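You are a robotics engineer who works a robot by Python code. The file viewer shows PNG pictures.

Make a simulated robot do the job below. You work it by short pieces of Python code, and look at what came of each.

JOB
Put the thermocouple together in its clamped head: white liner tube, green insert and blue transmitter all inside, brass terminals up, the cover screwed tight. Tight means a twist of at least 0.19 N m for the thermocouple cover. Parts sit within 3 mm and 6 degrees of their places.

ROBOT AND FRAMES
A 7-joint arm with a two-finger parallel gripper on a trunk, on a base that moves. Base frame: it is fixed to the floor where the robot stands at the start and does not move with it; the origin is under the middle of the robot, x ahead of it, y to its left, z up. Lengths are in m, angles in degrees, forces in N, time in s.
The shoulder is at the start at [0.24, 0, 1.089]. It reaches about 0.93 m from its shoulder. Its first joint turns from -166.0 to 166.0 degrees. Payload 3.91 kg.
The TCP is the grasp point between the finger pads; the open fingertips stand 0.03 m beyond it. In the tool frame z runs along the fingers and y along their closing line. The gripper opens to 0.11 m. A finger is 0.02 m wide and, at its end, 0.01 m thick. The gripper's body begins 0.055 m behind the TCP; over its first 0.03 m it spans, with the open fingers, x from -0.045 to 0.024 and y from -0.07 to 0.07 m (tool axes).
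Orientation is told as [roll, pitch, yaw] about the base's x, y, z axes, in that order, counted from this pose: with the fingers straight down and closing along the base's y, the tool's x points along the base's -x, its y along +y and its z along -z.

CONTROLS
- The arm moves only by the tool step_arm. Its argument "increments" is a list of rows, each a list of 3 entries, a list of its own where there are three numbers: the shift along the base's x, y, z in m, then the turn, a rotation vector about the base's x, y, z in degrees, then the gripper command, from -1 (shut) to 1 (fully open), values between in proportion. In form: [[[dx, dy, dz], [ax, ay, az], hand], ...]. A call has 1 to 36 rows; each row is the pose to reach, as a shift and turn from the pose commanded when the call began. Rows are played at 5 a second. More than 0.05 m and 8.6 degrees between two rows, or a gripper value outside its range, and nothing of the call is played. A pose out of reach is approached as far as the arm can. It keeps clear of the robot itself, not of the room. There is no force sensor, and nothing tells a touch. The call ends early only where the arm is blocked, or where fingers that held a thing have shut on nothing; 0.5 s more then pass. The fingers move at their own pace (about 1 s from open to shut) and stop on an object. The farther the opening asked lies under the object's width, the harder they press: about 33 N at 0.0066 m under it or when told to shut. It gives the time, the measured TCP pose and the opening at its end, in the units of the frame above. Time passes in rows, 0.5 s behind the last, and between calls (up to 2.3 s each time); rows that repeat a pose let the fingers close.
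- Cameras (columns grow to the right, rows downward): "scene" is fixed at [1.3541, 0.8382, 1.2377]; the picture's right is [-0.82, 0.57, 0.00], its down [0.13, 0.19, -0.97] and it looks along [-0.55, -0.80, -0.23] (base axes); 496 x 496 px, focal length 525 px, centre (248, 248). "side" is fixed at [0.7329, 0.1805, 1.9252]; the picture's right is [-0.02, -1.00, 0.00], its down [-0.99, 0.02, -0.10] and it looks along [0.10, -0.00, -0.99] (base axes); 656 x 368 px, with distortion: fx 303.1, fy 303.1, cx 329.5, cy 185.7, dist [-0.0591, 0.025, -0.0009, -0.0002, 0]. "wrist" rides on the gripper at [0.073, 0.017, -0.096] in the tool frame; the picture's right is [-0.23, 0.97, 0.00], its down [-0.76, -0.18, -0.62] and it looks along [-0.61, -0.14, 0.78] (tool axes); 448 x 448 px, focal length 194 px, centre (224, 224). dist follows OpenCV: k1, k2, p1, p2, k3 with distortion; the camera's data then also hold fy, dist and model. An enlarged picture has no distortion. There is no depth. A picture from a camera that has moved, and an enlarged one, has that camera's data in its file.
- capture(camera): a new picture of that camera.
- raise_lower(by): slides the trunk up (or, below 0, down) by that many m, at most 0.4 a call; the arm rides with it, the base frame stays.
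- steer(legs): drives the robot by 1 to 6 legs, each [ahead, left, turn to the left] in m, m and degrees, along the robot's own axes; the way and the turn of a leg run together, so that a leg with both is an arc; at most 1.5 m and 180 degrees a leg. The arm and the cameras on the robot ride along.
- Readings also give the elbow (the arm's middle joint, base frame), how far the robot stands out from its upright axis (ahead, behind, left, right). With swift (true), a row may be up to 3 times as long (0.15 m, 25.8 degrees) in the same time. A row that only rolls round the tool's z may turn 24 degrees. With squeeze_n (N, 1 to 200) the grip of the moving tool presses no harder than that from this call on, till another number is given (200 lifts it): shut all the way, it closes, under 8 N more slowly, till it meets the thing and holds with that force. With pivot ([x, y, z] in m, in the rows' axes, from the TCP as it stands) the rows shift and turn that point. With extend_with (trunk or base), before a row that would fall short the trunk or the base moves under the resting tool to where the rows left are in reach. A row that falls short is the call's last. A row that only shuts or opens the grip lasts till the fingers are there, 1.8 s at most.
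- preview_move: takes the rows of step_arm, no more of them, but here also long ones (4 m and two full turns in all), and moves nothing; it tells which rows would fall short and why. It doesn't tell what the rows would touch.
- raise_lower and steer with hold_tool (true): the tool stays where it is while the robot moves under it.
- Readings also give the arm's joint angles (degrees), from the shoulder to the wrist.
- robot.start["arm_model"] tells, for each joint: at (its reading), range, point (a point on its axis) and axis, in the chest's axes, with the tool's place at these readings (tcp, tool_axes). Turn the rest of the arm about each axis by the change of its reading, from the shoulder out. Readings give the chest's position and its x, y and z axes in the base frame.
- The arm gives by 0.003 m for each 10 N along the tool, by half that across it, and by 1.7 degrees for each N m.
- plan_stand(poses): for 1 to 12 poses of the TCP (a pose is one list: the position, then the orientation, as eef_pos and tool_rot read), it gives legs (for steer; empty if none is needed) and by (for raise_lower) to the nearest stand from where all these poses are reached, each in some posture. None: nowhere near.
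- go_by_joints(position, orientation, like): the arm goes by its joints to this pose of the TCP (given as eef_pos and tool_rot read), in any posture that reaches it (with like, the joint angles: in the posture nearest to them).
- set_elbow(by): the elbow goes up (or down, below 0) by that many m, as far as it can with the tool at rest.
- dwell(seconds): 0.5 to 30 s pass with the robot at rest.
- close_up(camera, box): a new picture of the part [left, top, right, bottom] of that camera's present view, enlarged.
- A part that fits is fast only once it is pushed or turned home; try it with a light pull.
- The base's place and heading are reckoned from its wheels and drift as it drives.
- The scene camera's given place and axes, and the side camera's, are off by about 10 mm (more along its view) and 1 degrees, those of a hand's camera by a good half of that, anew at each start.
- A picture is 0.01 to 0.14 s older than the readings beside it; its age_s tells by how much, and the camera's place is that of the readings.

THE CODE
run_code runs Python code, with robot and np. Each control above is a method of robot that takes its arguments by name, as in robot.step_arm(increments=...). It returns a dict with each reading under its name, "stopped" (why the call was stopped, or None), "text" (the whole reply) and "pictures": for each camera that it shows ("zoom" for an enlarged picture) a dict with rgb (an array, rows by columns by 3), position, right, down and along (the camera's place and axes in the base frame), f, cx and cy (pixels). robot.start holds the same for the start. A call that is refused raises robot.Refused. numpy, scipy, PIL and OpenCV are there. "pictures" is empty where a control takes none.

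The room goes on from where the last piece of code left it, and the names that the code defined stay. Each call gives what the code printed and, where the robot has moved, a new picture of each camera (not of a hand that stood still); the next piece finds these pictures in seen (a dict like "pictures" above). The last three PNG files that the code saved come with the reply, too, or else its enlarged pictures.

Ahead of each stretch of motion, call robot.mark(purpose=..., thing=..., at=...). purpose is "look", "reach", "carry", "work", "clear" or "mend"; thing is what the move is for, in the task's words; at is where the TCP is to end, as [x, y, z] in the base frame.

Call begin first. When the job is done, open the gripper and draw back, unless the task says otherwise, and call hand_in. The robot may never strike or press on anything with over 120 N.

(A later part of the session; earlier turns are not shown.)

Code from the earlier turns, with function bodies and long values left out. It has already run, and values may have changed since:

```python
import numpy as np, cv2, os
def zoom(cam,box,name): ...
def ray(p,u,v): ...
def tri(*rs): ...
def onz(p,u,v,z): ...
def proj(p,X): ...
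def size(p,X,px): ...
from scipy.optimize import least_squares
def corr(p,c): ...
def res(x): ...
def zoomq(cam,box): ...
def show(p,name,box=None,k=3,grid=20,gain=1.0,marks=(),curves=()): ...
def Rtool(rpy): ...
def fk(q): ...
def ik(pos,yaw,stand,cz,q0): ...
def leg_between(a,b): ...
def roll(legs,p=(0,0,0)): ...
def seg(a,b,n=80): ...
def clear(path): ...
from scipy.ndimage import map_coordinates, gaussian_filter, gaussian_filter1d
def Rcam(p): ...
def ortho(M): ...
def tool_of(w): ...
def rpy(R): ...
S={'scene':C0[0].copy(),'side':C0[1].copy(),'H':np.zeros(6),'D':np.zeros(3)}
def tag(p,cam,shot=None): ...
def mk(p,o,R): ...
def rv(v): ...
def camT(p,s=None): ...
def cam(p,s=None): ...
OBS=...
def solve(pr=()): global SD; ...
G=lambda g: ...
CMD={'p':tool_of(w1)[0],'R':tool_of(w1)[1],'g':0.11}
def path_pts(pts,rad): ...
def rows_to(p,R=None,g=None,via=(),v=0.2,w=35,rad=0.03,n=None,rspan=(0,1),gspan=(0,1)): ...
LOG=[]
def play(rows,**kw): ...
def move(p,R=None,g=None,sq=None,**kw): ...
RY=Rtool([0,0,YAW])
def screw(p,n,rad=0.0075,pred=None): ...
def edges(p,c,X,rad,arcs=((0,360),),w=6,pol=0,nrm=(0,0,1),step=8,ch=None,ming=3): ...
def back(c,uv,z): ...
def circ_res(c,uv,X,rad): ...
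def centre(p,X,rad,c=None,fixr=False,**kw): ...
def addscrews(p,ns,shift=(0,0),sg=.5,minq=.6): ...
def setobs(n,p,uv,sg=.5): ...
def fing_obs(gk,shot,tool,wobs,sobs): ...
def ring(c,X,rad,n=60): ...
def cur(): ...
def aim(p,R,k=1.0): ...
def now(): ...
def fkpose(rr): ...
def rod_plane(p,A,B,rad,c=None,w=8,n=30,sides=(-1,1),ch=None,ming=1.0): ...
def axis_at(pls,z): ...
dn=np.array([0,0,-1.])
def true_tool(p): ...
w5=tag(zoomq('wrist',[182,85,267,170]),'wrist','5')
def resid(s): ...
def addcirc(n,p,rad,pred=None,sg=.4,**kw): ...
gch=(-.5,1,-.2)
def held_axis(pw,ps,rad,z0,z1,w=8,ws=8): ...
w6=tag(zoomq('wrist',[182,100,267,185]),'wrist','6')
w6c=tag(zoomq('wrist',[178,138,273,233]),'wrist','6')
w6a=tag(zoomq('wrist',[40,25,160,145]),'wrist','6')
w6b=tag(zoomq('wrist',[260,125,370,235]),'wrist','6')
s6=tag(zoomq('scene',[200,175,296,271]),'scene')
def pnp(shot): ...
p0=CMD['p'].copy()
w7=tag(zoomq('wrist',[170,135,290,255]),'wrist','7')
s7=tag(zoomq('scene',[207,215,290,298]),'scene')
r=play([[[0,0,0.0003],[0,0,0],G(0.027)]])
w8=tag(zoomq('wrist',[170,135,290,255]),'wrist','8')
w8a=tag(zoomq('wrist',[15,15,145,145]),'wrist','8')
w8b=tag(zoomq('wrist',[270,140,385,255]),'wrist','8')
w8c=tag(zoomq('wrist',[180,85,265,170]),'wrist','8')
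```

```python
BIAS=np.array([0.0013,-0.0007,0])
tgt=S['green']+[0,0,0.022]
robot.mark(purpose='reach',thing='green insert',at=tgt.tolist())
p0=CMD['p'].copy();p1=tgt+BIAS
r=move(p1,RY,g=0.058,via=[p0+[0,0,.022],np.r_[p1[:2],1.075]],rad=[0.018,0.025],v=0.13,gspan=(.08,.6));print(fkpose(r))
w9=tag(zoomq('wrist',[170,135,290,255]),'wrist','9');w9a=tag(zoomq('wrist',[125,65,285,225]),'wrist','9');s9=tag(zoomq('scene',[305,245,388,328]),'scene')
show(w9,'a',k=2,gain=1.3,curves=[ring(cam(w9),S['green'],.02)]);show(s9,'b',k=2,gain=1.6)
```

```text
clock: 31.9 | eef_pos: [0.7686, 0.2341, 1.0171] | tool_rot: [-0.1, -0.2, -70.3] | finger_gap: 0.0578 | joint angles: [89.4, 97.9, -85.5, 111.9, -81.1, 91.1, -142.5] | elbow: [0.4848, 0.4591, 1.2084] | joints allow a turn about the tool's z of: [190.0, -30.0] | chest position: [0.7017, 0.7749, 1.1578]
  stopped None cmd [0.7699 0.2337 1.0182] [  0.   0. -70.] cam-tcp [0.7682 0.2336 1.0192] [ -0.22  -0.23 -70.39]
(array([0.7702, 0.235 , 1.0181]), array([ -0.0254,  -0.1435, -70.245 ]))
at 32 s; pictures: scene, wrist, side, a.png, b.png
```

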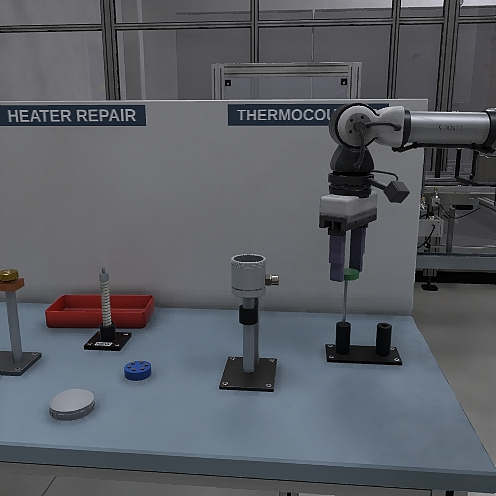

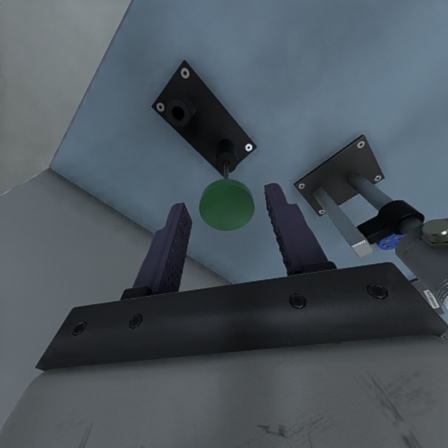

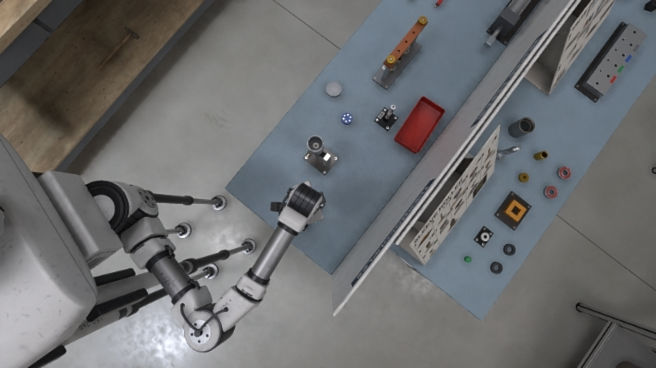

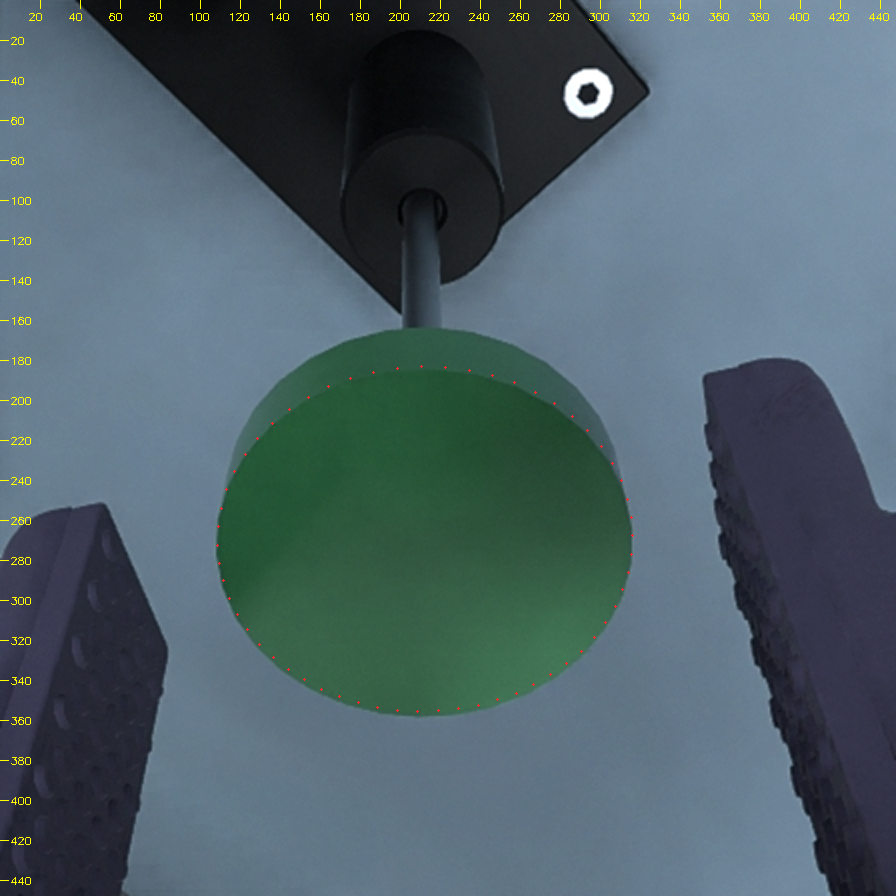

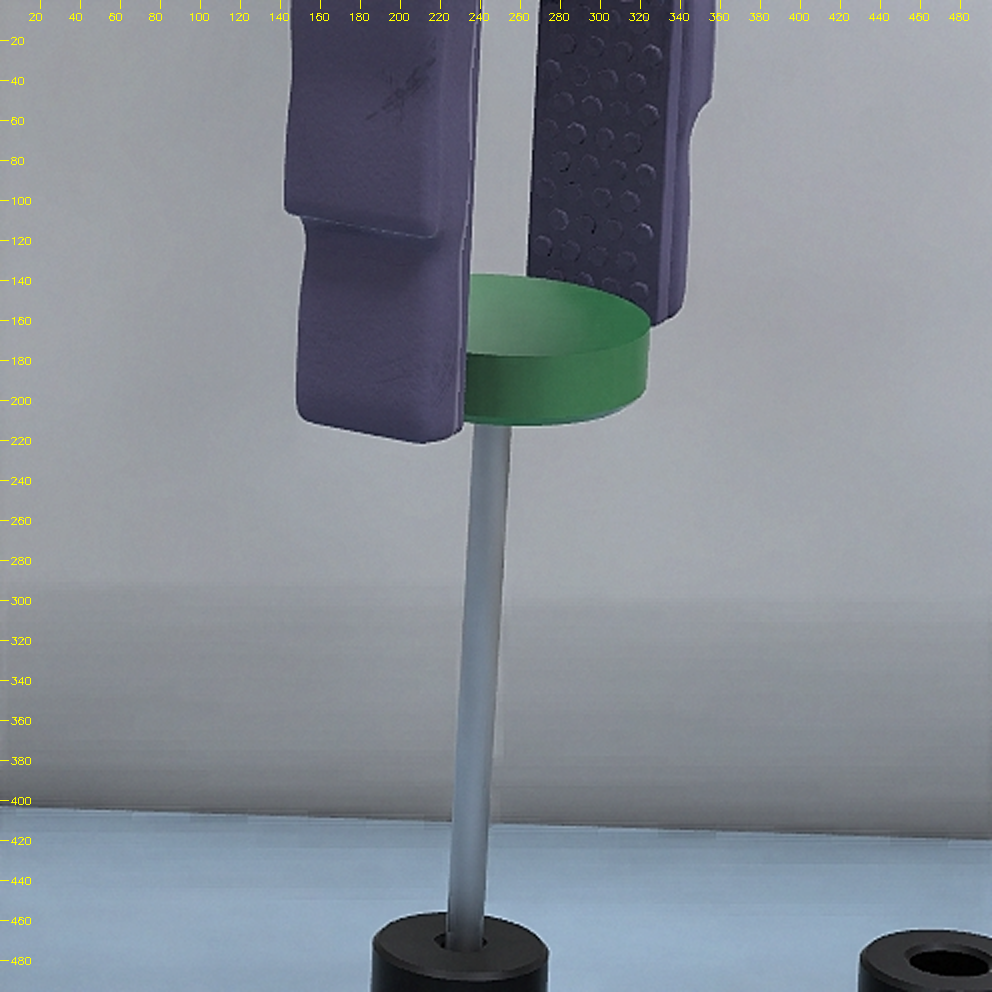

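```python
r=play([[[0,0,0],[0,0,0],-1]],squeeze_n=20)
assert 0.036<r['finger_gap']<0.041
tgt=np.r_[S['head'][:2],1.213]
robot.mark(purpose='carry',thing='green insert',at=tgt.tolist())
up=np.r_[CMD['p'][:2],1.232]
rows=rows_to(tgt+[0.001,-0.0007,0],RY,via=[up],rad=0.08,v=0.12)
pv=robot.preview_move(increments=rows)['text'];print(len(rows),pv)
assert 'every row' in pv
r=play(rows)
def look_head(sh):
    a=tag(zoomq('wrist',[182,85,267,170]),'wrist',sh)
    u=proj(cam(tag(dict(LOG[-1]['w']),'wrist')),np.array([S[n] for n in('sFR','sFL','sBL')]));c=u.mean(0)
    b=tag(zoomq('wrist',[max(u[:,0].min()-12,0),max(u[:,1].min()-12,0),u[:,0].max()+12,u[:,1].max()+12]),'wrist',sh)
    addscrews(a,['hFR','hFL','hBR'],minq=.85);addscrews(b,['sFR','sFL','sBL'],minq=.85);pnp(sh)
    return a
w10=look_head('10');w10c=tag(zoomq('wrist',[187,115,262,190]),'wrist','10')
s10=tag(zoomq('scene',[192,155,304,267]),'scene')
show(w10c,'a',k=2,gain=1.5,curves=[ring(cam(w10c),S['head'],.0222),ring(cam(w10c),S['bore']-dn*.012,.0045,24)]);show(s10,'b',k=2,gain=1.6)
```

```text
clock: 33.4 | eef_pos: [0.7686, 0.2341, 1.0171] | tool_rot: [-0.1, -0.2, -70.3] | finger_gap: 0.0383 | joint angles: [89.4, 97.9, -85.5, 111.9, -81.2, 91.1, -142.5] | elbow: [0.4848, 0.4591, 1.2084] | joints allow a turn about the tool's z of: [190.0, -30.0] | chest position: [0.7017, 0.7749, 1.1578]
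  stopped None cmd [0.7699 0.2337 1.0182] [  0.   0. -70.] cam-tcp [0.7682 0.2336 1.0192] [ -0.22  -0.24 -70.38]
20 every row is in reach
clock: 37.7 | eef_pos: [0.9457, 0.2172, 1.2137] | tool_rot: [-0.1, -0.2, -70.3] | finger_gap: 0.0383 | joint angles: [60.9, 115.2, -76.8, 86.3, -65.1, 103.5, -134.1] | elbow: [0.643, 0.3886, 1.3223] | joints allow a turn about the tool's z of: [310.0, -40.0] | chest position: [0.7007, 0.7751, 1.1595]
  stopped None cmd [0.9476 0.2159 1.213 ] [  0.   0. -70.] cam-tcp [0.9461 0.2144 1.2141] [ -0.08  -0.29 -70.26]
   hFR [219.3  46. ] [1.7 5.2] 0.97
   hFL [331.4 186.5] [1.  4.7] 0.97
   hBR [ 68.3 219.6] [1.4 4.2] 0.97
   sFR [102.7  62.2] [4.  5.7] 0.97
   sFL [351.7 310.8] [2.2 4.3] 0.99
   sBL [294.9 394.9] [2.4 3.6] 0.97
pnp [-0.0002  0.0008 -0.      0.0022  0.0013  0.0007] res [-0.5  0.1  0.  -0.2  0.4 -0.1 -0.1 -0.2  0.4  0.  -0.2  0.3]
at 38 s; pictures: scene, wrist, side, a.png, b.png
```

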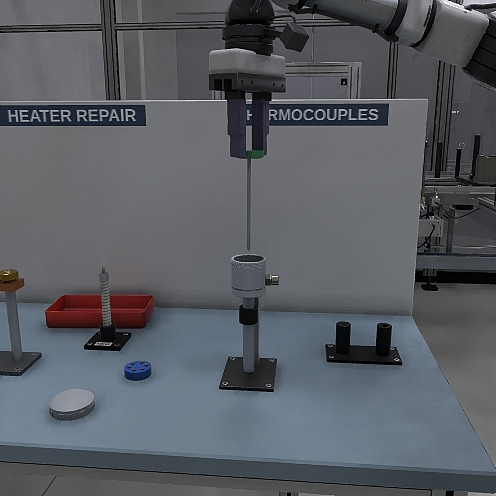

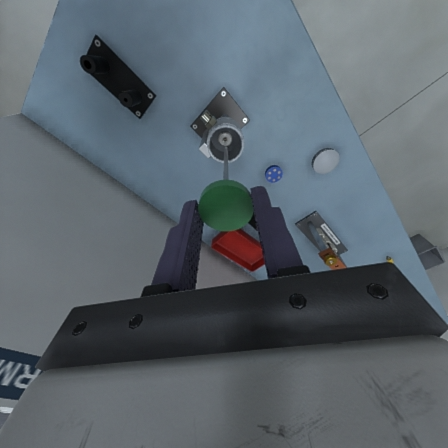

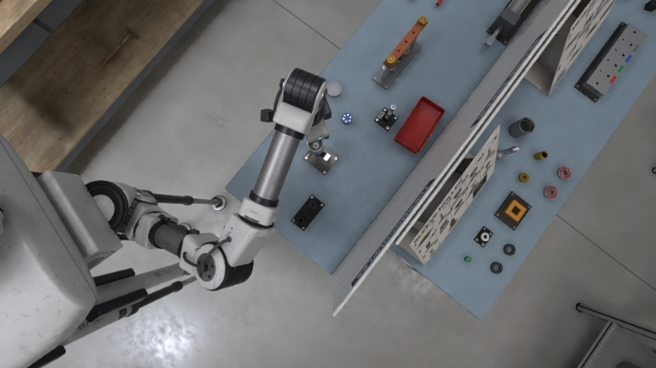

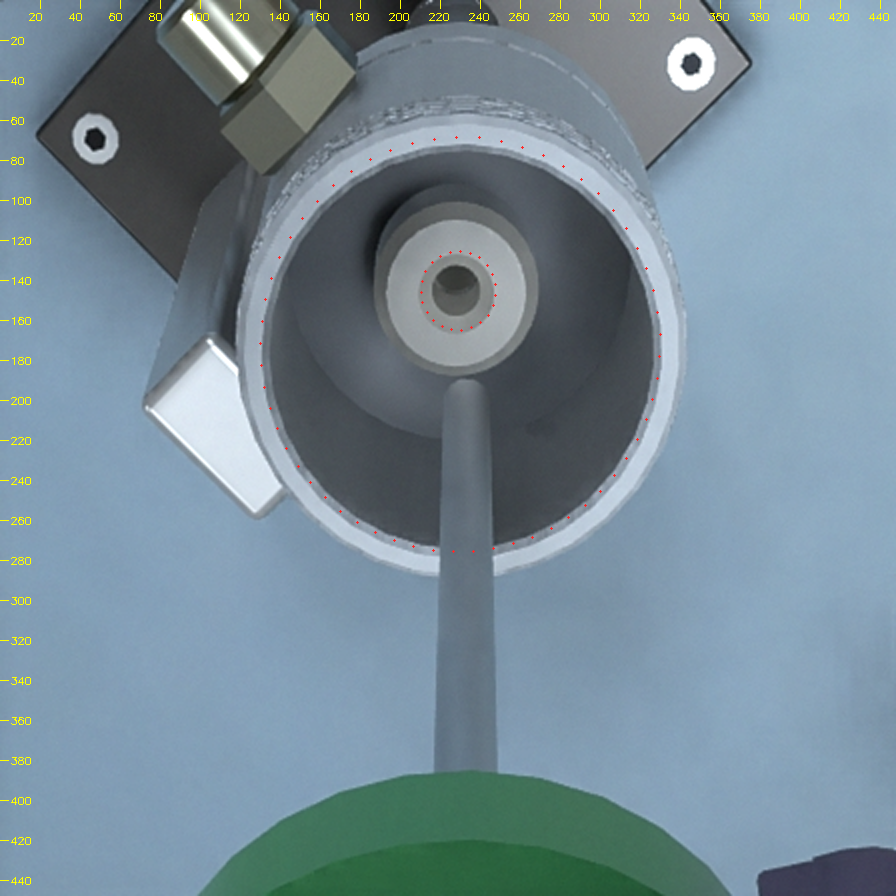

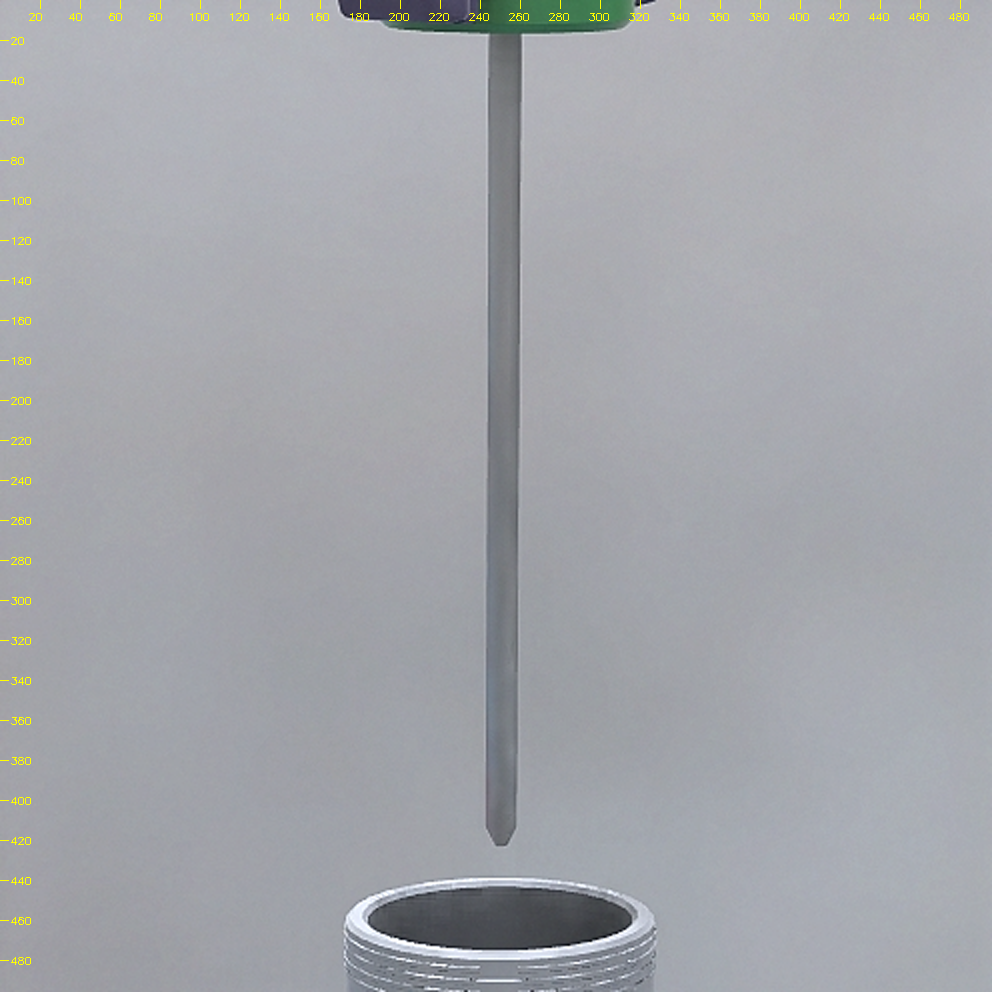

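```python
addcirc('head',w10c,.0222,pred=proj(cam(w10c),S['head'])+[1,2.5],w=1.6,pol=1,ming=2)
addcirc('head',w5,.0222,pred=(224.6,325),w=1.6,pol=1,ming=2)
solve(['H','head','bore','blue','cover','n_10'])
LT=S['bore']-dn*.012
o=centre(w10c,LT,.0045,w=3,pol=1,ming=1);print('liner mouth - head',(o['X']-S['head'])*1000,o['rad'],o['rms'])
o2=centre(w10c,o['X'],.0085,w=2,pol=-1,ming=1);print(o2['rad'],o2['rms'])
pl=held_axis(w10c,s10,.0025,.08,.15)
```

```text
head [230.9 181.2] [0.6 3.5] r 0.02223 rms 0.17 43
head [224.4 327.9] [0.1 3.7] r 0.02223 rms 0.17 41
cost 22.7 n 302
H [ 0.0051 -0.0002  0.0021 -0.0035  0.0007  0.0057] +- [0.0003 0.0002 0.0006 0.0011 0.0013 0.0015]
head [0.9471 0.2154 1.0398] +- [0.0004 0.0005 0.0007]
bore [0.947  0.2154 0.9999] +- [0.0004 0.0005 0.0008]
blue [1.0799 0.1069 0.8639] +- [0.0006 0.0008 0.0009]
cover [1.1927 0.1508 0.8638] +- [0.0007 0.0009 0.001 ]
n_10 [-0.      0.0007  0.0002  0.001   0.001   0.0004] +- [0.0004 0.0004 0.0005 0.001  0.001  0.0009]
liner mouth - head [ -0.3704  -0.4123 -27.9004] 0.004568039926629734 0.09324491225931883
0.00842523364031793 0.10616412817693072
[(np.float64(0.005), [30, 29]), (np.float64(0.005), [30, 30])]
z 1.1943 axis-head mm [-1.25  0.18]
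z 1.0643 axis-head mm [0.23 0.73]
z 0.9999 axis-head mm [0.96 1.  ]
tool [0.9461 0.2151 1.2143] [ -0.12  -0.22 -70.24]
at 38 s; pictures: none, as the robot has not moved
```

```python
d=axis_at(pl,1.0)[0]-axis_at(pl,1.2)[0];d/=np.linalg.norm(d)
Rfix=rv(np.cross(d,dn))@CMD['R']
off=(axis_at(pl,1.2143)[0]-S['head'])[:2]-[-.0002,-.0002]
print(rpy(Rfix),off)
robot.mark(purpose='carry',thing='green insert',at=[0.947,0.2154,1.176])
r=move(CMD['p']+np.r_[-off,-0.038],Rfix,v=0.05)
w11=look_head('11');w11c=tag(zoomq('wrist',[187,115,262,190]),'wrist','11');s11=tag(zoomq('scene',[203,180,293,270]),'scene')
addcirc('head',w11c,.0222,w=1.6,pol=1,ming=2);pnp('11')
pl=held_axis(w11c,s11,.0025,.08,.128)
show(w11c,'a',[100,70,360,340],k=3,gain=1.5)
```

```text
[ -0.6939  -0.0039 -70.    ] [-0.0013  0.0003]
clock: 39.3 | eef_pos: [0.9483, 0.2167, 1.174] | tool_rot: [-0.9, 0.0, -70.4] | finger_gap: 0.0383 | joint angles: [61.5, 113.3, -79.7, 90.1, -66.9, 100.0, -132.7] | elbow: [0.6394, 0.3821, 1.3072] | joints allow a turn about the tool's z of: [310.0, -40.0] | chest position: [0.7008, 0.7751, 1.159]
  stopped None cmd [0.9489 0.2156 1.175 ] [ -0.69  -0.   -70.  ] cam-tcp [0.9487 0.2145 1.1748] [ -0.87  -0.05 -70.28]
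   hFR [225.   56.9] [0.7 2.6] 0.96
   hFL [346.  207.9] [0.2 1.9] 0.97
   hBR [ 62.2 242.7] [1.1 1.9] 0.97
   sFR [95.9 56.8] [2.2 3.3] 0.97
   sFL [355.3 311.6] [1.3 2.2] 0.98
   sBL [298.9 396.3] [1.2 1.7] 0.98
pnp [-0.0002  0.0004  0.0003  0.0008  0.0003 -0.0003] res [-0.2 -0.3  0.2  0.2 -0.4  0.1  0.  -0.2  0.  -0.1  0.3  0.4]
head [231.1 241. ] [1.3 0.6] r 0.02225 rms 0.19 43
pnp [-0.0006  0.0007  0.0005  0.0002 -0.001  -0.0001] res [ 0.1 -0.1  0.2  0.1 -0.1  0.1 -0.2 -0.3  0.2  0.   0.3  0.4 -0.2 -0.1]
[(np.float64(0.005), [30, 30]), (np.float64(0.005), [30, 30])]
z 1.1554 axis-head mm [ 0.58 -0.27]
z 1.0474 axis-head mm [ 0.46 -0.12]
z 0.9999 axis-head mm [ 0.4  -0.06]
tool [0.9481 0.2151 1.1754] [ -0.81  -0.06 -70.28]
at 39 s; pictures: scene, wrist, side, a.png
```

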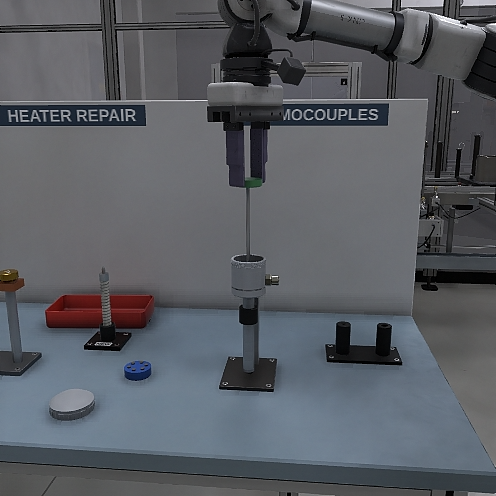

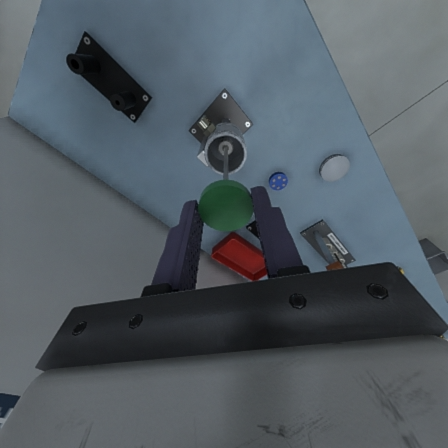

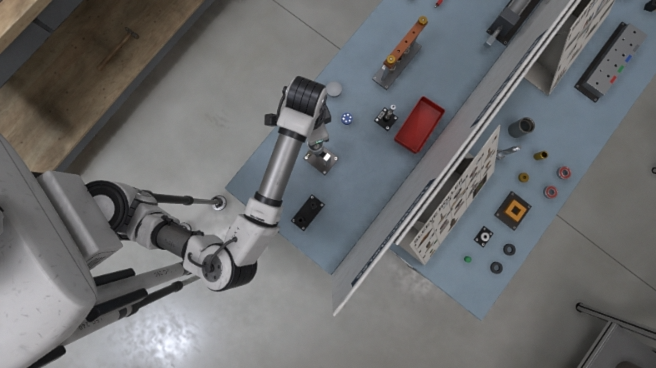

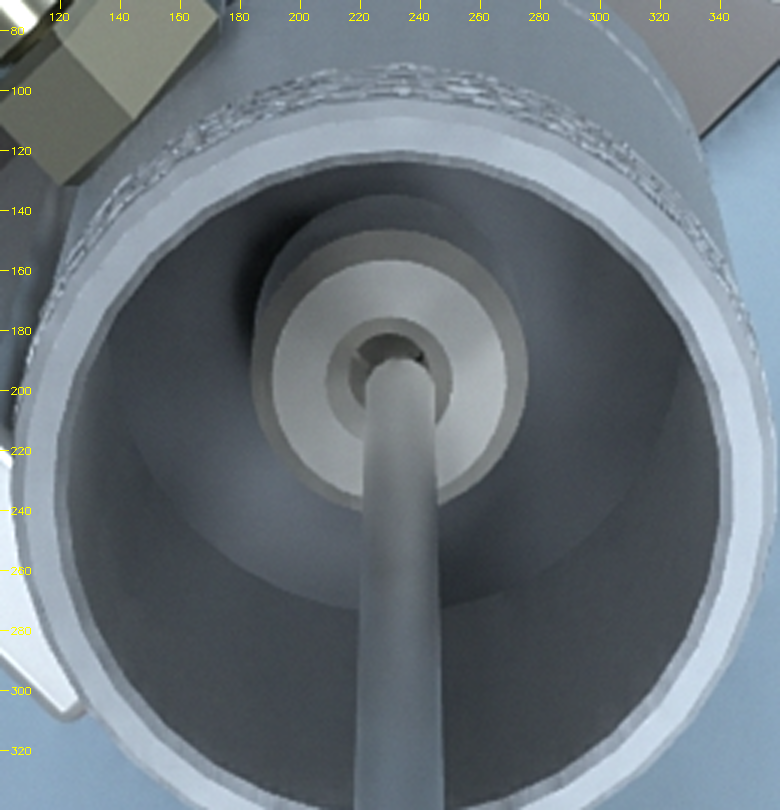

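```python
robot.mark(purpose='carry',thing='green insert',at=[0.947,0.2154,1.0715])
p0=CMD['p'].copy()
r=move(np.r_[p0[:2]+[-0.0006,0],1.0716],via=[p0+[-0.0006,0,-0.003]],rad=0.002,v=0.05)
w12=tag(zoomq('wrist',[170,135,290,255]),'wrist','12');s12=tag(zoomq('scene',[207,215,290,298]),'scene')
show(w12,'a',k=2,gain=1.3);show(s12,'b',k=2,gain=1.6)
```

```text
clock: 42.4 | eef_pos: [0.9466, 0.2169, 1.0712] | tool_rot: [-0.9, 0.0, -70.4] | finger_gap: 0.0383 | joint angles: [62.9, 105.8, -86.4, 98.0, -74.3, 91.8, -129.6] | elbow: [0.6212, 0.3708, 1.2555] | joints allow a turn about the tool's z of: [310.0, -40.0] | chest position: [0.7007, 0.7751, 1.159]
  stopped None cmd [0.9483 0.2156 1.0716] [ -0.69  -0.   -70.  ] cam-tcp [0.9456 0.2151 1.0733] [ -0.8   -0.01 -70.36]
at 42 s; pictures: scene, wrist, side, a.png, b.png
```

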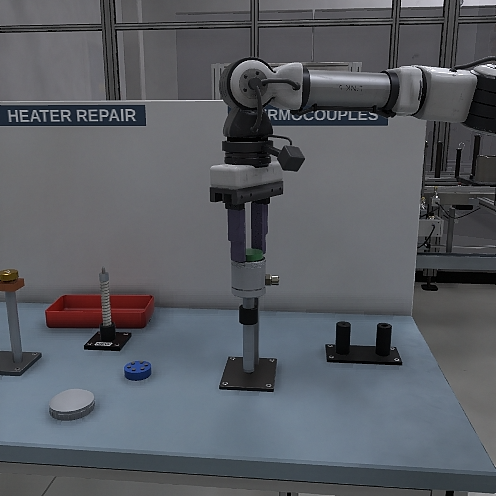

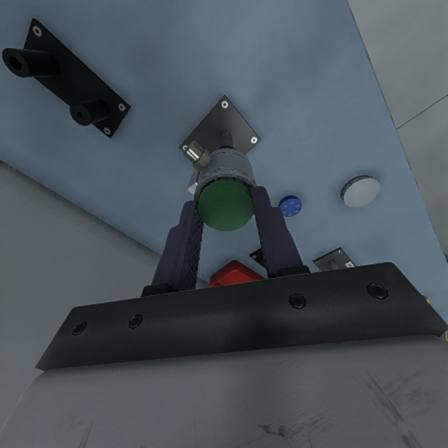

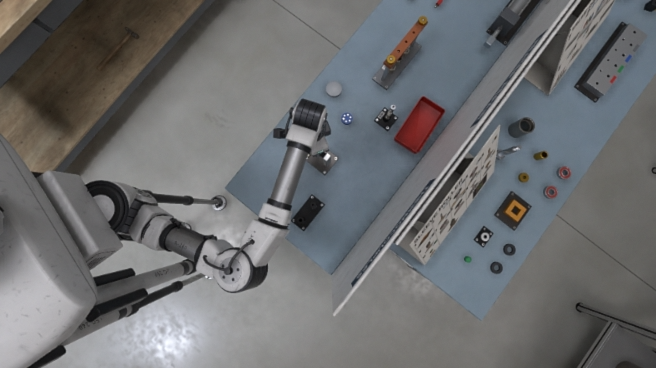

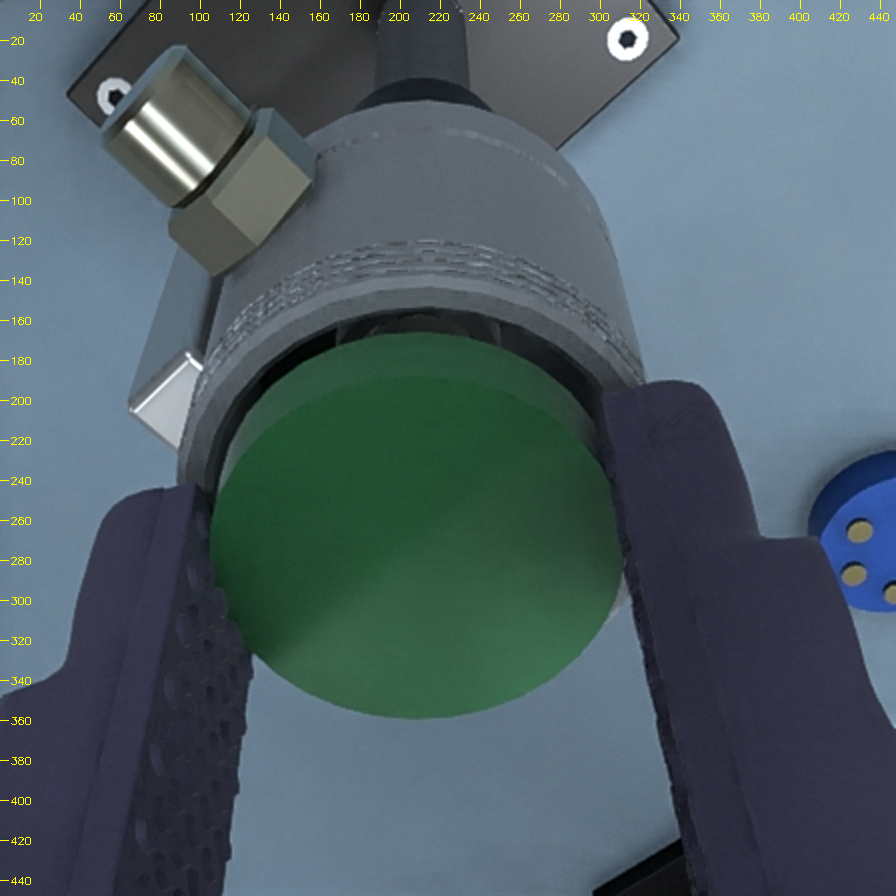

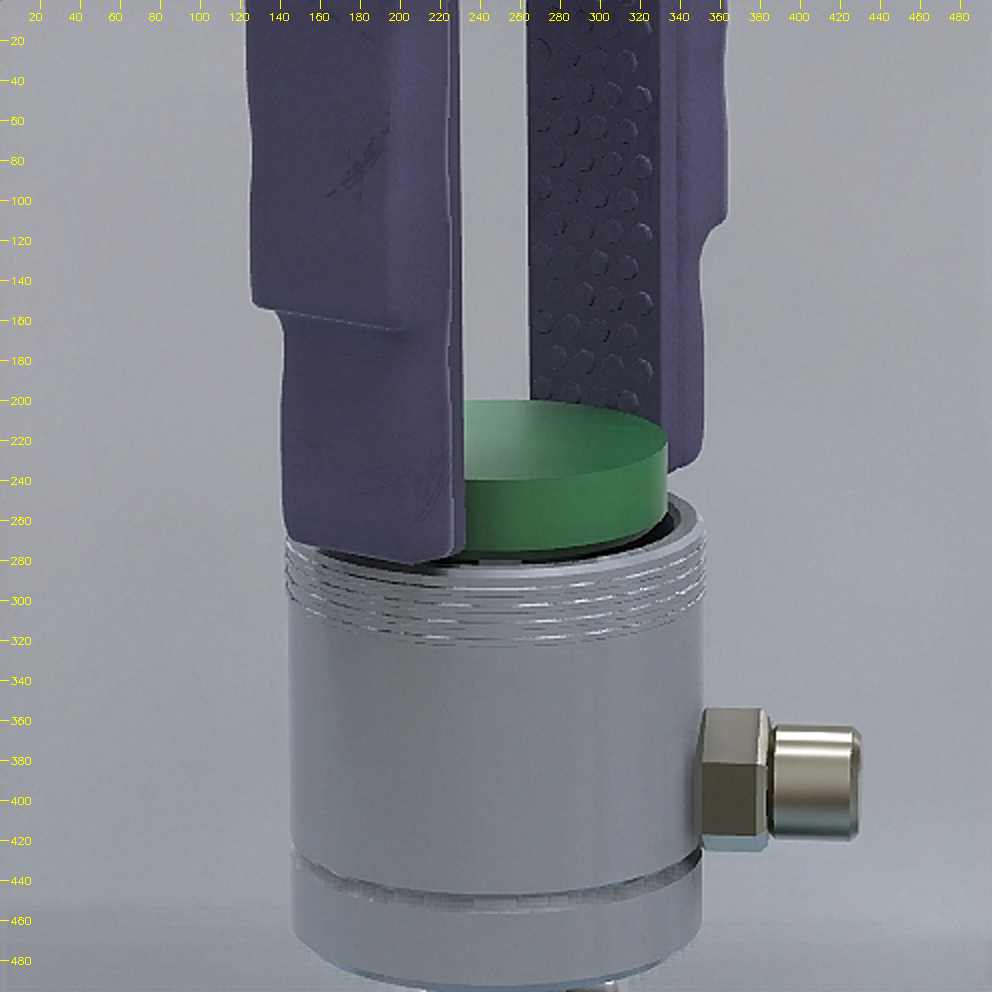

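```python
robot.mark(purpose='clear',thing='green insert',at=[0.947,0.2154,1.072])
r=play([[[0,0,0],[0,0,0],G(0.048)]])
w13a=look_head('13');w13=tag(zoomq('wrist',[170,135,290,255]),'wrist','13');s13=tag(zoomq('scene',[207,215,290,298]),'scene')
addcirc('head',w13,.0222,w=2.5,pol=1,ming=1.5,arcs=[(200,320),(50,125)],fixr=True);pnp('13')
show(w13,'a',[70,130,340,360],k=3,gain=1.8,curves=[ring(cam(w13),S['head'],.0222),ring(cam(w13),S['bore']-dn*.022,.02)])
print(true_tool(w13)[0])
```

```text
clock: 43.2 | eef_pos: [0.9467, 0.217, 1.0711] | tool_rot: [-0.9, 0.0, -70.4] | finger_gap: 0.0482 | joint angles: [62.9, 105.8, -86.4, 98.0, -74.3, 91.8, -129.6] | elbow: [0.6212, 0.3708, 1.2555] | joints allow a turn about the tool's z of: [310.0, -40.0] | chest position: [0.7007, 0.7751, 1.159]
  stopped None cmd [0.9483 0.2156 1.0716] [ -0.69  -0.   -70.  ] cam-tcp [0.9457 0.2151 1.0732] [ -0.8   -0.01 -70.35]
   hFR [225.3 103.4] [-5.6  1.5] 0.94
   hFL [379.8 291.2] [-4.6  2.1] 0.96
   hBR [ 18.1 332.2] [-6.8  1. ] 0.76
   sFR [63.7 42.5] [-8.3 -1.2] 0.96
   sFL [370.4 318.5] [-5.5  0.2] 0.97
   sBL [317.3 405.1] [-5.5  0.6] 0.97
pnp [ 0.0012  0.0003 -0.0013  0.0001 -0.0014  0.0013] res [ 0.1 -0.3 -0.3 -0.1  0.1 -0.3  0.1  0.6  0.   0.2]
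head [213.5 256.5] [1.8 1.7] r 0.0222 rms 0.67 23
pnp [ 0.0007  0.0009 -0.001  -0.0023 -0.0031  0.0016] res [ 0.8  0.3 -0.2 -0.2 -0.8 -0.4  0.6  0.9  0.5  0.4 -0.3 -0.4]
[0.9464 0.216  1.0721]
at 43 s; pictures: scene, wrist, side, a.png
```

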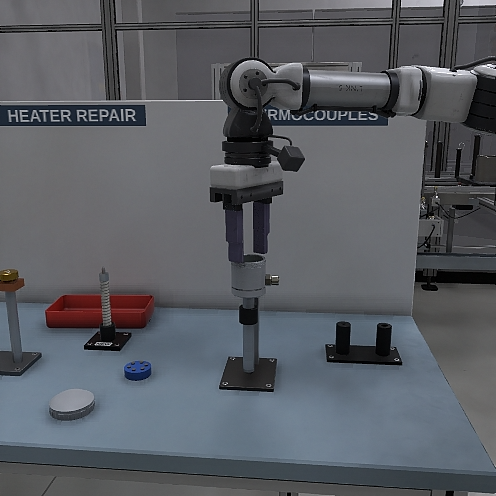

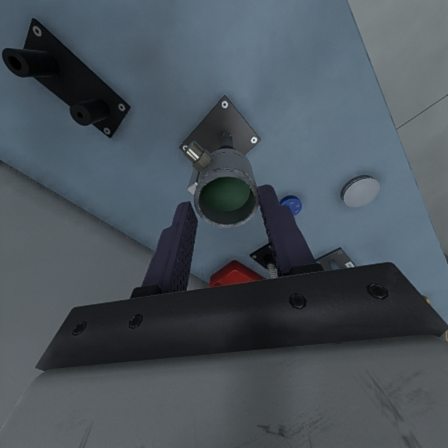

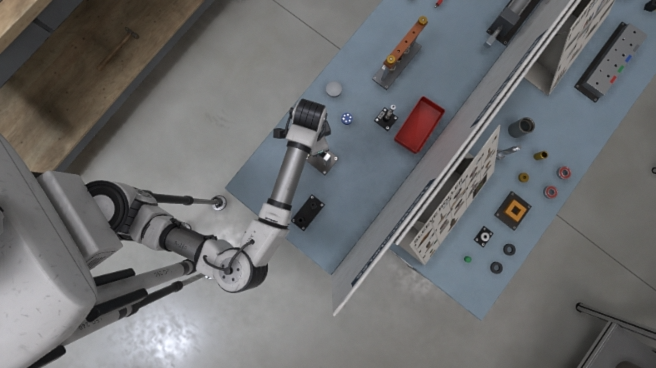

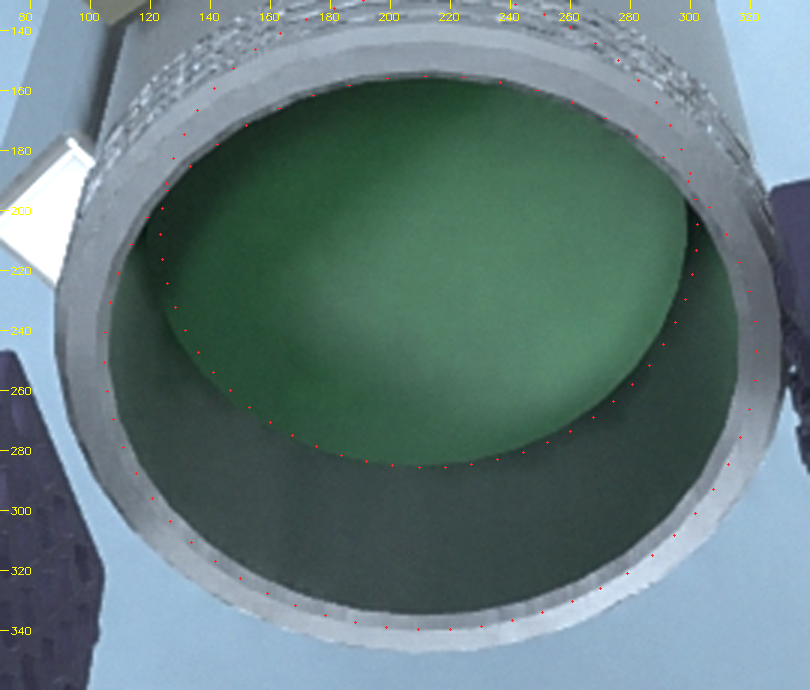

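```python
OBS[:]=[o for o in OBS if not(o[0]=='head' and o[1] is w13)];pnp('13');print(true_tool(w13)[0])
BIAS=np.array([0.0012,0.0,0])
tgt=np.r_[S['blue'][:2],0.93]
robot.mark(purpose='reach',thing='blue transmitter',at=tgt.tolist())
p0=CMD['p'].copy();p1=tgt+BIAS
rows=rows_to(p1,RY,g=0.058,via=[p0+[0,0,.018],np.r_[p1[:2],1.065]],rad=[0.015,0.075],v=0.14,gspan=(.08,.6))
pv=robot.preview_move(increments=rows)['text'];print(len(rows),pv)
assert 'every row' in pv
r=play(rows)
w14=tag(zoomq('wrist',[170,120,290,240]),'wrist','14');s14=tag(zoomq('scene',[95,305,178,388]),'scene')
show(w14,'a',k=2,gain=1.3,curves=[ring(cam(w14),S['blue'],.0205)]);show(s14,'b',k=2,gain=1.6)
```

```text
pnp [ 0.0012  0.0003 -0.0013  0.0001 -0.0014  0.0013] res [ 0.1 -0.3 -0.3 -0.1  0.1 -0.3  0.1  0.6  0.   0.2]
[0.9468 0.2154 1.0719]
14 every row is in reach
clock: 46.4 | eef_pos: [1.08, 0.1085, 0.9292] | tool_rot: [-0.1, 0.2, -70.2] | finger_gap: 0.0584 | joint angles: [33.1, 91.9, -98.1, 56.0, -83.9, 84.6, -142.9] | elbow: [0.8016, 0.3328, 1.1668] | joints allow a turn about the tool's z of: [320.0, -20.0] | chest position: [0.7007, 0.7751, 1.159]
  stopped None cmd [1.0811 0.1069 0.93  ] [  0.   0. -70.] cam-tcp [1.0801 0.1074 0.9304] [ -0.16   0.06 -70.28]
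at 46 s; pictures: scene, wrist, side, a.png, b.png
```

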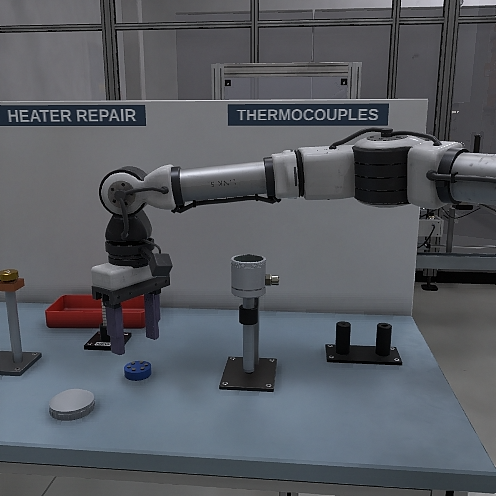

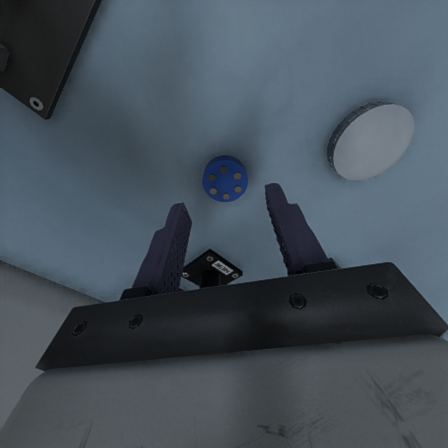

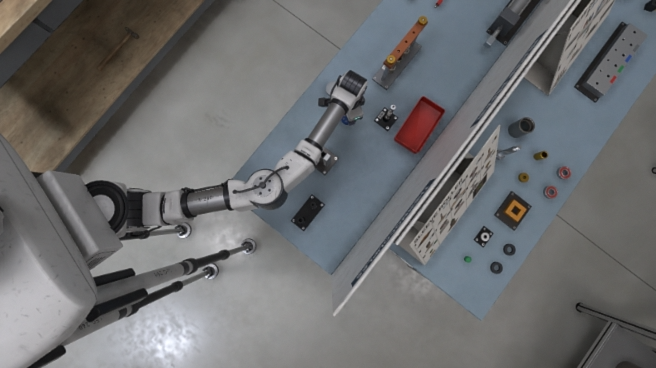

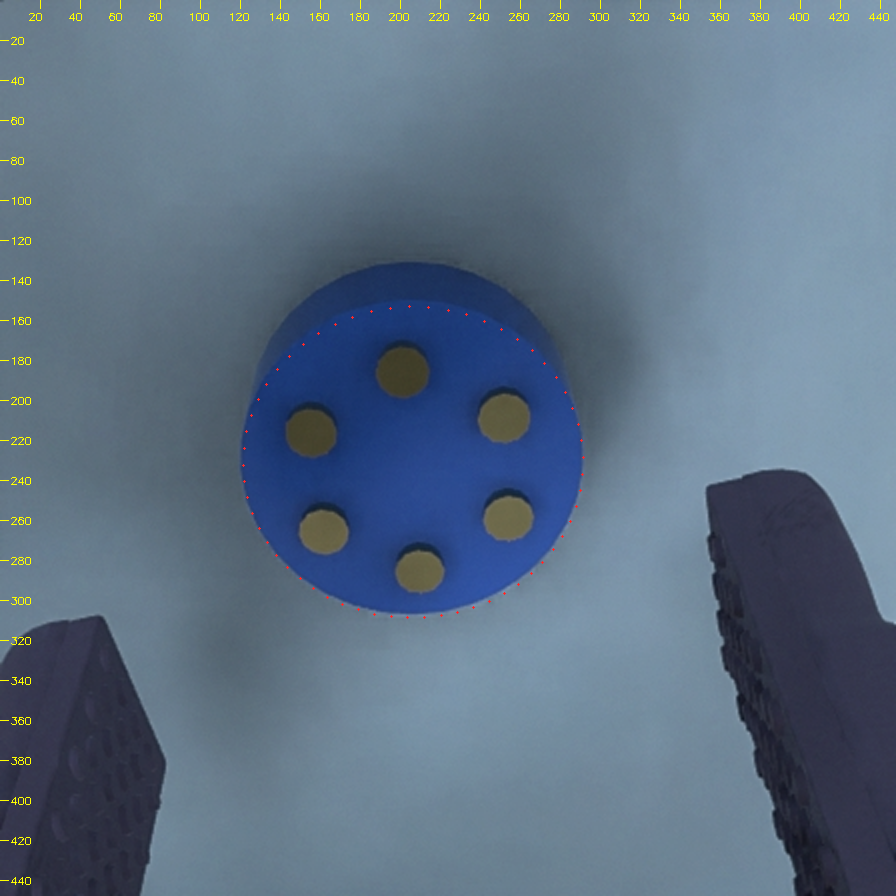

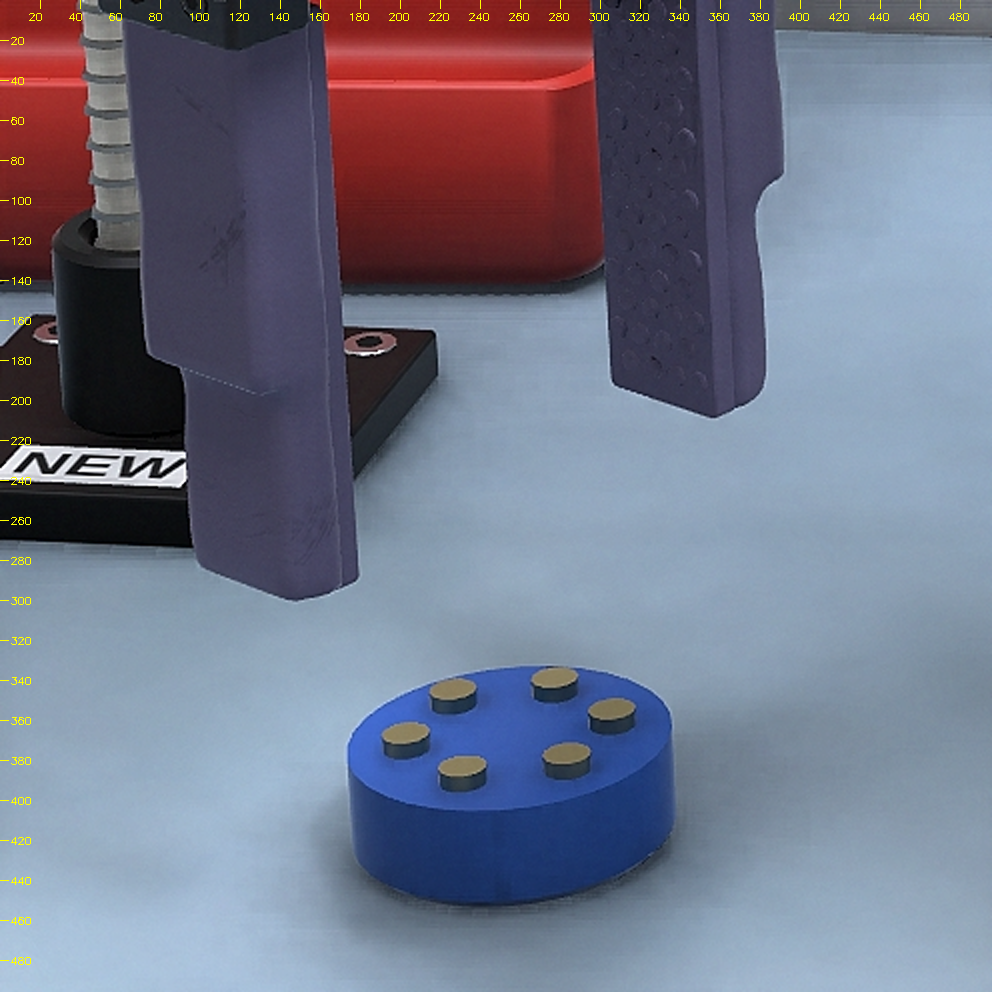

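```python
def terminals(p,minA=60):
    im=gaussian_filter(p['rgb'].astype(float),(.7,.7,0));m=((im[...,0]-im[...,2])>6).astype(np.uint8)
    blue=((im[...,2]>1.9*im[...,0])&(im[...,2]>30)).astype(np.uint8);n,l,st,_=cv2.connectedComponentsWithStats(blue);k=1+st[1:,4].argmax()
    hull=cv2.convexHull(np.argwhere(l==k)[:,::-1].astype(np.int32));hm=np.zeros_like(m);cv2.fillConvexPoly(hm,hull,1);hm=cv2.dilate(hm,np.ones((17,17),np.uint8))
    n,l,st,ce=cv2.connectedComponentsWithStats(m*hm);return np.array([ce[i]+.5 for i in range(1,n) if st[i,4]>minA])
w14b=tag(zoomq('wrist',[320,90,420,190]),'wrist','14');w14c=tag(zoomq('wrist',[0,65,80,145]),'wrist','14')
addscrews(w14c,['hBL']);addcirc('cover',w14b,.029,w=5);addcirc('blue',w14,.0205,pred=proj(cam(w14),S['blue'])+[0,-2.5],w=3,ch=(-.3,.5,.8),ming=1)
S['g14']=np.array([.06])
fing_obs('g14','14',tool_of(w14),[(1,-1,w14,52,306.5),(-1,-1,w14,83.5,381),(1,1,w14,353,243)],[(1,-1,s14,357,209),(-1,-1,s14,305.5,192.5),(1,1,s14,180,289.5)])
solve(['H','scene','head','bore','blue','cover','n_14','g14','fing'])
tw=terminals(w14);ts=terminals(s14);print(len(tw),len(ts))
A=back(cam(w14),tw,.866);B=back(cam(s14),ts,.866)
TP=[]
for i,a in enumerate(A):
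    j=np.linalg.norm(B-a,axis=1).argmin();x,e=tri(ray(cam(w14),*tw[i]),ray(cam(s14),*ts[j]));TP.append(x)
TP=np.array(TP);print(TP.mean(0)-S['blue'],np.linalg.norm(TP-TP.mean(0),axis=1))
t,R=true_tool(w14);print(t,rpy(R),CMD['p']-t)
print('blue height',[(h,ring(cam(s14),S['blue']+dn*h,.0205)[:,1].max().round(1)) for h in(0,.013,.014,.015)])
```

```text
hBL [203.9 217.5] [-11.6  -9.7] 0.89
cover [232.6 254.8] [ 4.1 -3.6] r 0.02913 rms 0.41 43
blue [205.4 234.3] [-1.2 -2.6] r 0.02062 rms 0.95 45
cost 29.0 n 368
H [ 0.0049 -0.0003  0.0023 -0.0037  0.0009  0.0052] +- [0.0002 0.0002 0.0006 0.001  0.0012 0.0013]
scene [ 0.0003 -0.0215 -0.0077  0.0032 -0.0041  0.006 ] +- [0.0015 0.0014 0.002  0.0022 0.0015 0.002 ]
head [0.9469 0.2154 1.0399] +- [0.0003 0.0004 0.0006]
bore [0.9469 0.2154 1.    ] +- [0.0003 0.0004 0.0007]
blue [1.0796 0.1071 0.8643] +- [0.0005 0.0006 0.0007]
cover [1.1923 0.1509 0.8642] +- [0.0005 0.0006 0.0007]
n_14 [ 0.0002 -0.0007 -0.0004 -0.0002  0.0007  0.0009] +- [0.0005 0.0005 0.0004 0.0017 0.0014 0.001 ]
g14 [0.0598] +- [0.0002]
fing [-0.0003  0.0008 -0.0001] +- [0.0001 0.0002 0.0005]
6 6
[0.0001 0.0001 0.0021] [0.013  0.013  0.013  0.013  0.0129 0.013 ]
[1.0803 0.1067 0.93  ] [ -0.197    0.0603 -70.2358] [0.0008 0.0001 0.    ]
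blue height [(0, np.float64(405.4)), (0.013, np.float64(452.7)), (0.014, np.float64(456.3)), (0.015, np.float64(460.0))]
at 46 s; pictures: 126_zoom.png, 127_zoom.png
```

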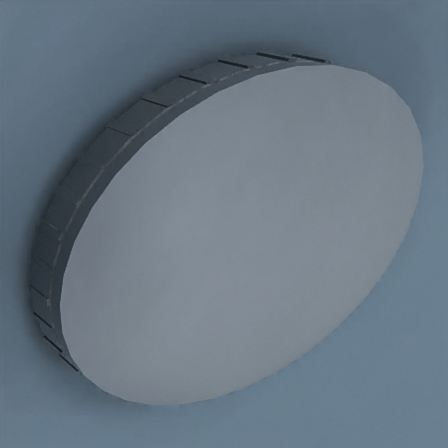

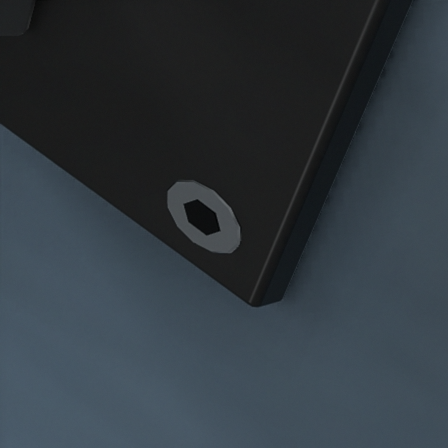

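```python
tgt=S['blue']+[0,0,0.023]
robot.mark(purpose='reach',thing='blue transmitter',at=tgt.tolist())
rows=rows_to(tgt+[0.0008,0.0001,0],RY,g=0.05,v=0.055);rows.append([rows[-1][0],rows[-1][1],-1])
r=play(rows,squeeze_n=20)
assert 0.037<r['finger_gap']<0.042
tgt=np.r_[S['head'][:2],1.084]
robot.mark(purpose='carry',thing='blue transmitter',at=tgt.tolist())
p0=CMD['p'].copy();p1=tgt+[0.0012,-0.0002,0]
rows=rows_to(p1,RY,via=[np.r_[p0[:2],1.11],np.r_[p1[:2],1.11]],rad=[0.11,0.03],v=0.13)
pv=robot.preview_move(increments=rows)['text'];print(len(rows),pv)
assert 'every row' in pv
r=play(rows)
def blue_in_hand(p):
    c=camT(p);uv=terminals(p);m=uv.mean(0);uv=uv[np.argsort(np.arctan2(*(uv-m).T[::-1]))]
    q=back(c,uv,.021);an=np.arctan2(*(q-q.mean(0))[:,1::-1].T);k=np.round((an-an[0])/(np.pi/3))
    def f(x):
        a=x[5]+k*np.pi/3;P=x[:3]+(rv([x[3],x[4],0])@np.stack([.013*np.cos(a),.013*np.sin(a),0*a])).T
        return (proj(c,P)-uv).ravel()
    o=least_squares(f,[0,0,.021,0,0,an[0]],x_scale=1e-3);print(len(uv),'terminals; in tool',o.x[:3],'tilt',np.degrees(o.x[3:5]),'rms',o.fun.std().round(2));return o.x
w15a=look_head('15');w15=tag(zoomq('wrist',[180,150,275,245]),'wrist','15');s15=tag(zoomq('scene',[207,215,290,298]),'scene')
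bh=blue_in_hand(w15);t,R=true_tool(w15);print('tool',t,rpy(R))
nb=rv([bh[3],bh[4],0])[:,2];top=t+R@(bh[:3]+nb*.002);bot=t+R@(bh[:3]+nb*.015);print('top',(top-S['head'])*1000,'bottom',(bot-S['head'])*1000)
show(w15,'a',k=2,gain=1.6,curves=[ring(cam(w15),S['head'],.0222),ring(cam(w15),bot,.0205)]);show(s15,'b',[110,140,390,340],k=4,gain=1.6,grid=10,curves=[ring(cam(s15),top,.0205),ring(cam(s15),bot,.0205),ring(cam(s15),S['head'],.0222)])
```

```text
clock: 48.7 | eef_pos: [1.0808, 0.1079, 0.8878] | tool_rot: [0.0, 0.0, -70.3] | finger_gap: 0.0399 | joint angles: [32.8, 88.7, -99.6, 55.3, -85.5, 81.3, -143.1] | elbow: [0.8023, 0.3354, 1.1452] | joints allow a turn about the tool's z of: [320.0, -20.0] | chest position: [0.7007, 0.7751, 1.159]
  stopped None cmd [1.0804 0.1072 0.8873] [  0.   0. -70.] cam-tcp [1.0803 0.1077 0.8897] [  0.07  -0.06 -70.27]
20 every row is in reach
clock: 53.1 | eef_pos: [0.9481, 0.2154, 1.0829] | tool_rot: [0.0, 0.1, -70.3] | finger_gap: 0.0399 | joint angles: [63.0, 106.6, -85.5, 97.1, -72.9, 92.2, -130.2] | elbow: [0.6253, 0.3736, 1.2664] | joints allow a turn about the tool's z of: [310.0, -40.0] | chest position: [0.7011, 0.7765, 1.1595]
  stopped None cmd [0.9481 0.2152 1.084 ] [  0.   0. -70.] cam-tcp [0.9499 0.2151 1.0851] [  0.05  -0.1  -70.26]
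   hFR [211.2  94.7] [ 8.7 -0.6] 0.94
   hFL [361.8 277.2] [ 8.2 -0.1] 0.96
   hBR [ 10.6 319. ] [ 5.6 -0.4] 0.5
   sFR [77.8 43.1] [ 5.6 -1.3] 0.96
   sFL [381.6 317. ] [ 5.4 -0.5] 0.97
   sBL [328.  403.4] [ 4.9 -0.2] 0.97
pnp [-0.0021 -0.0003 -0.0006 -0.0007  0.0006  0.0001] res [-0.1  0.1 -0.1 -0.1  0.1  0.  -0.2  0.1  0.1 -0.2]
6 terminals; in tool [ 0.0001 -0.      0.0223] tilt [0.1666 0.3122] rms 0.06
tool [0.9477 0.2148 1.0845] [  0.0003  -0.1297 -70.2572]
top [ 0.7651 -0.5285 20.2938] bottom [ 0.7156 -0.5023  7.294 ]
at 53 s; pictures: scene, wrist, side, a.png, b.png
```

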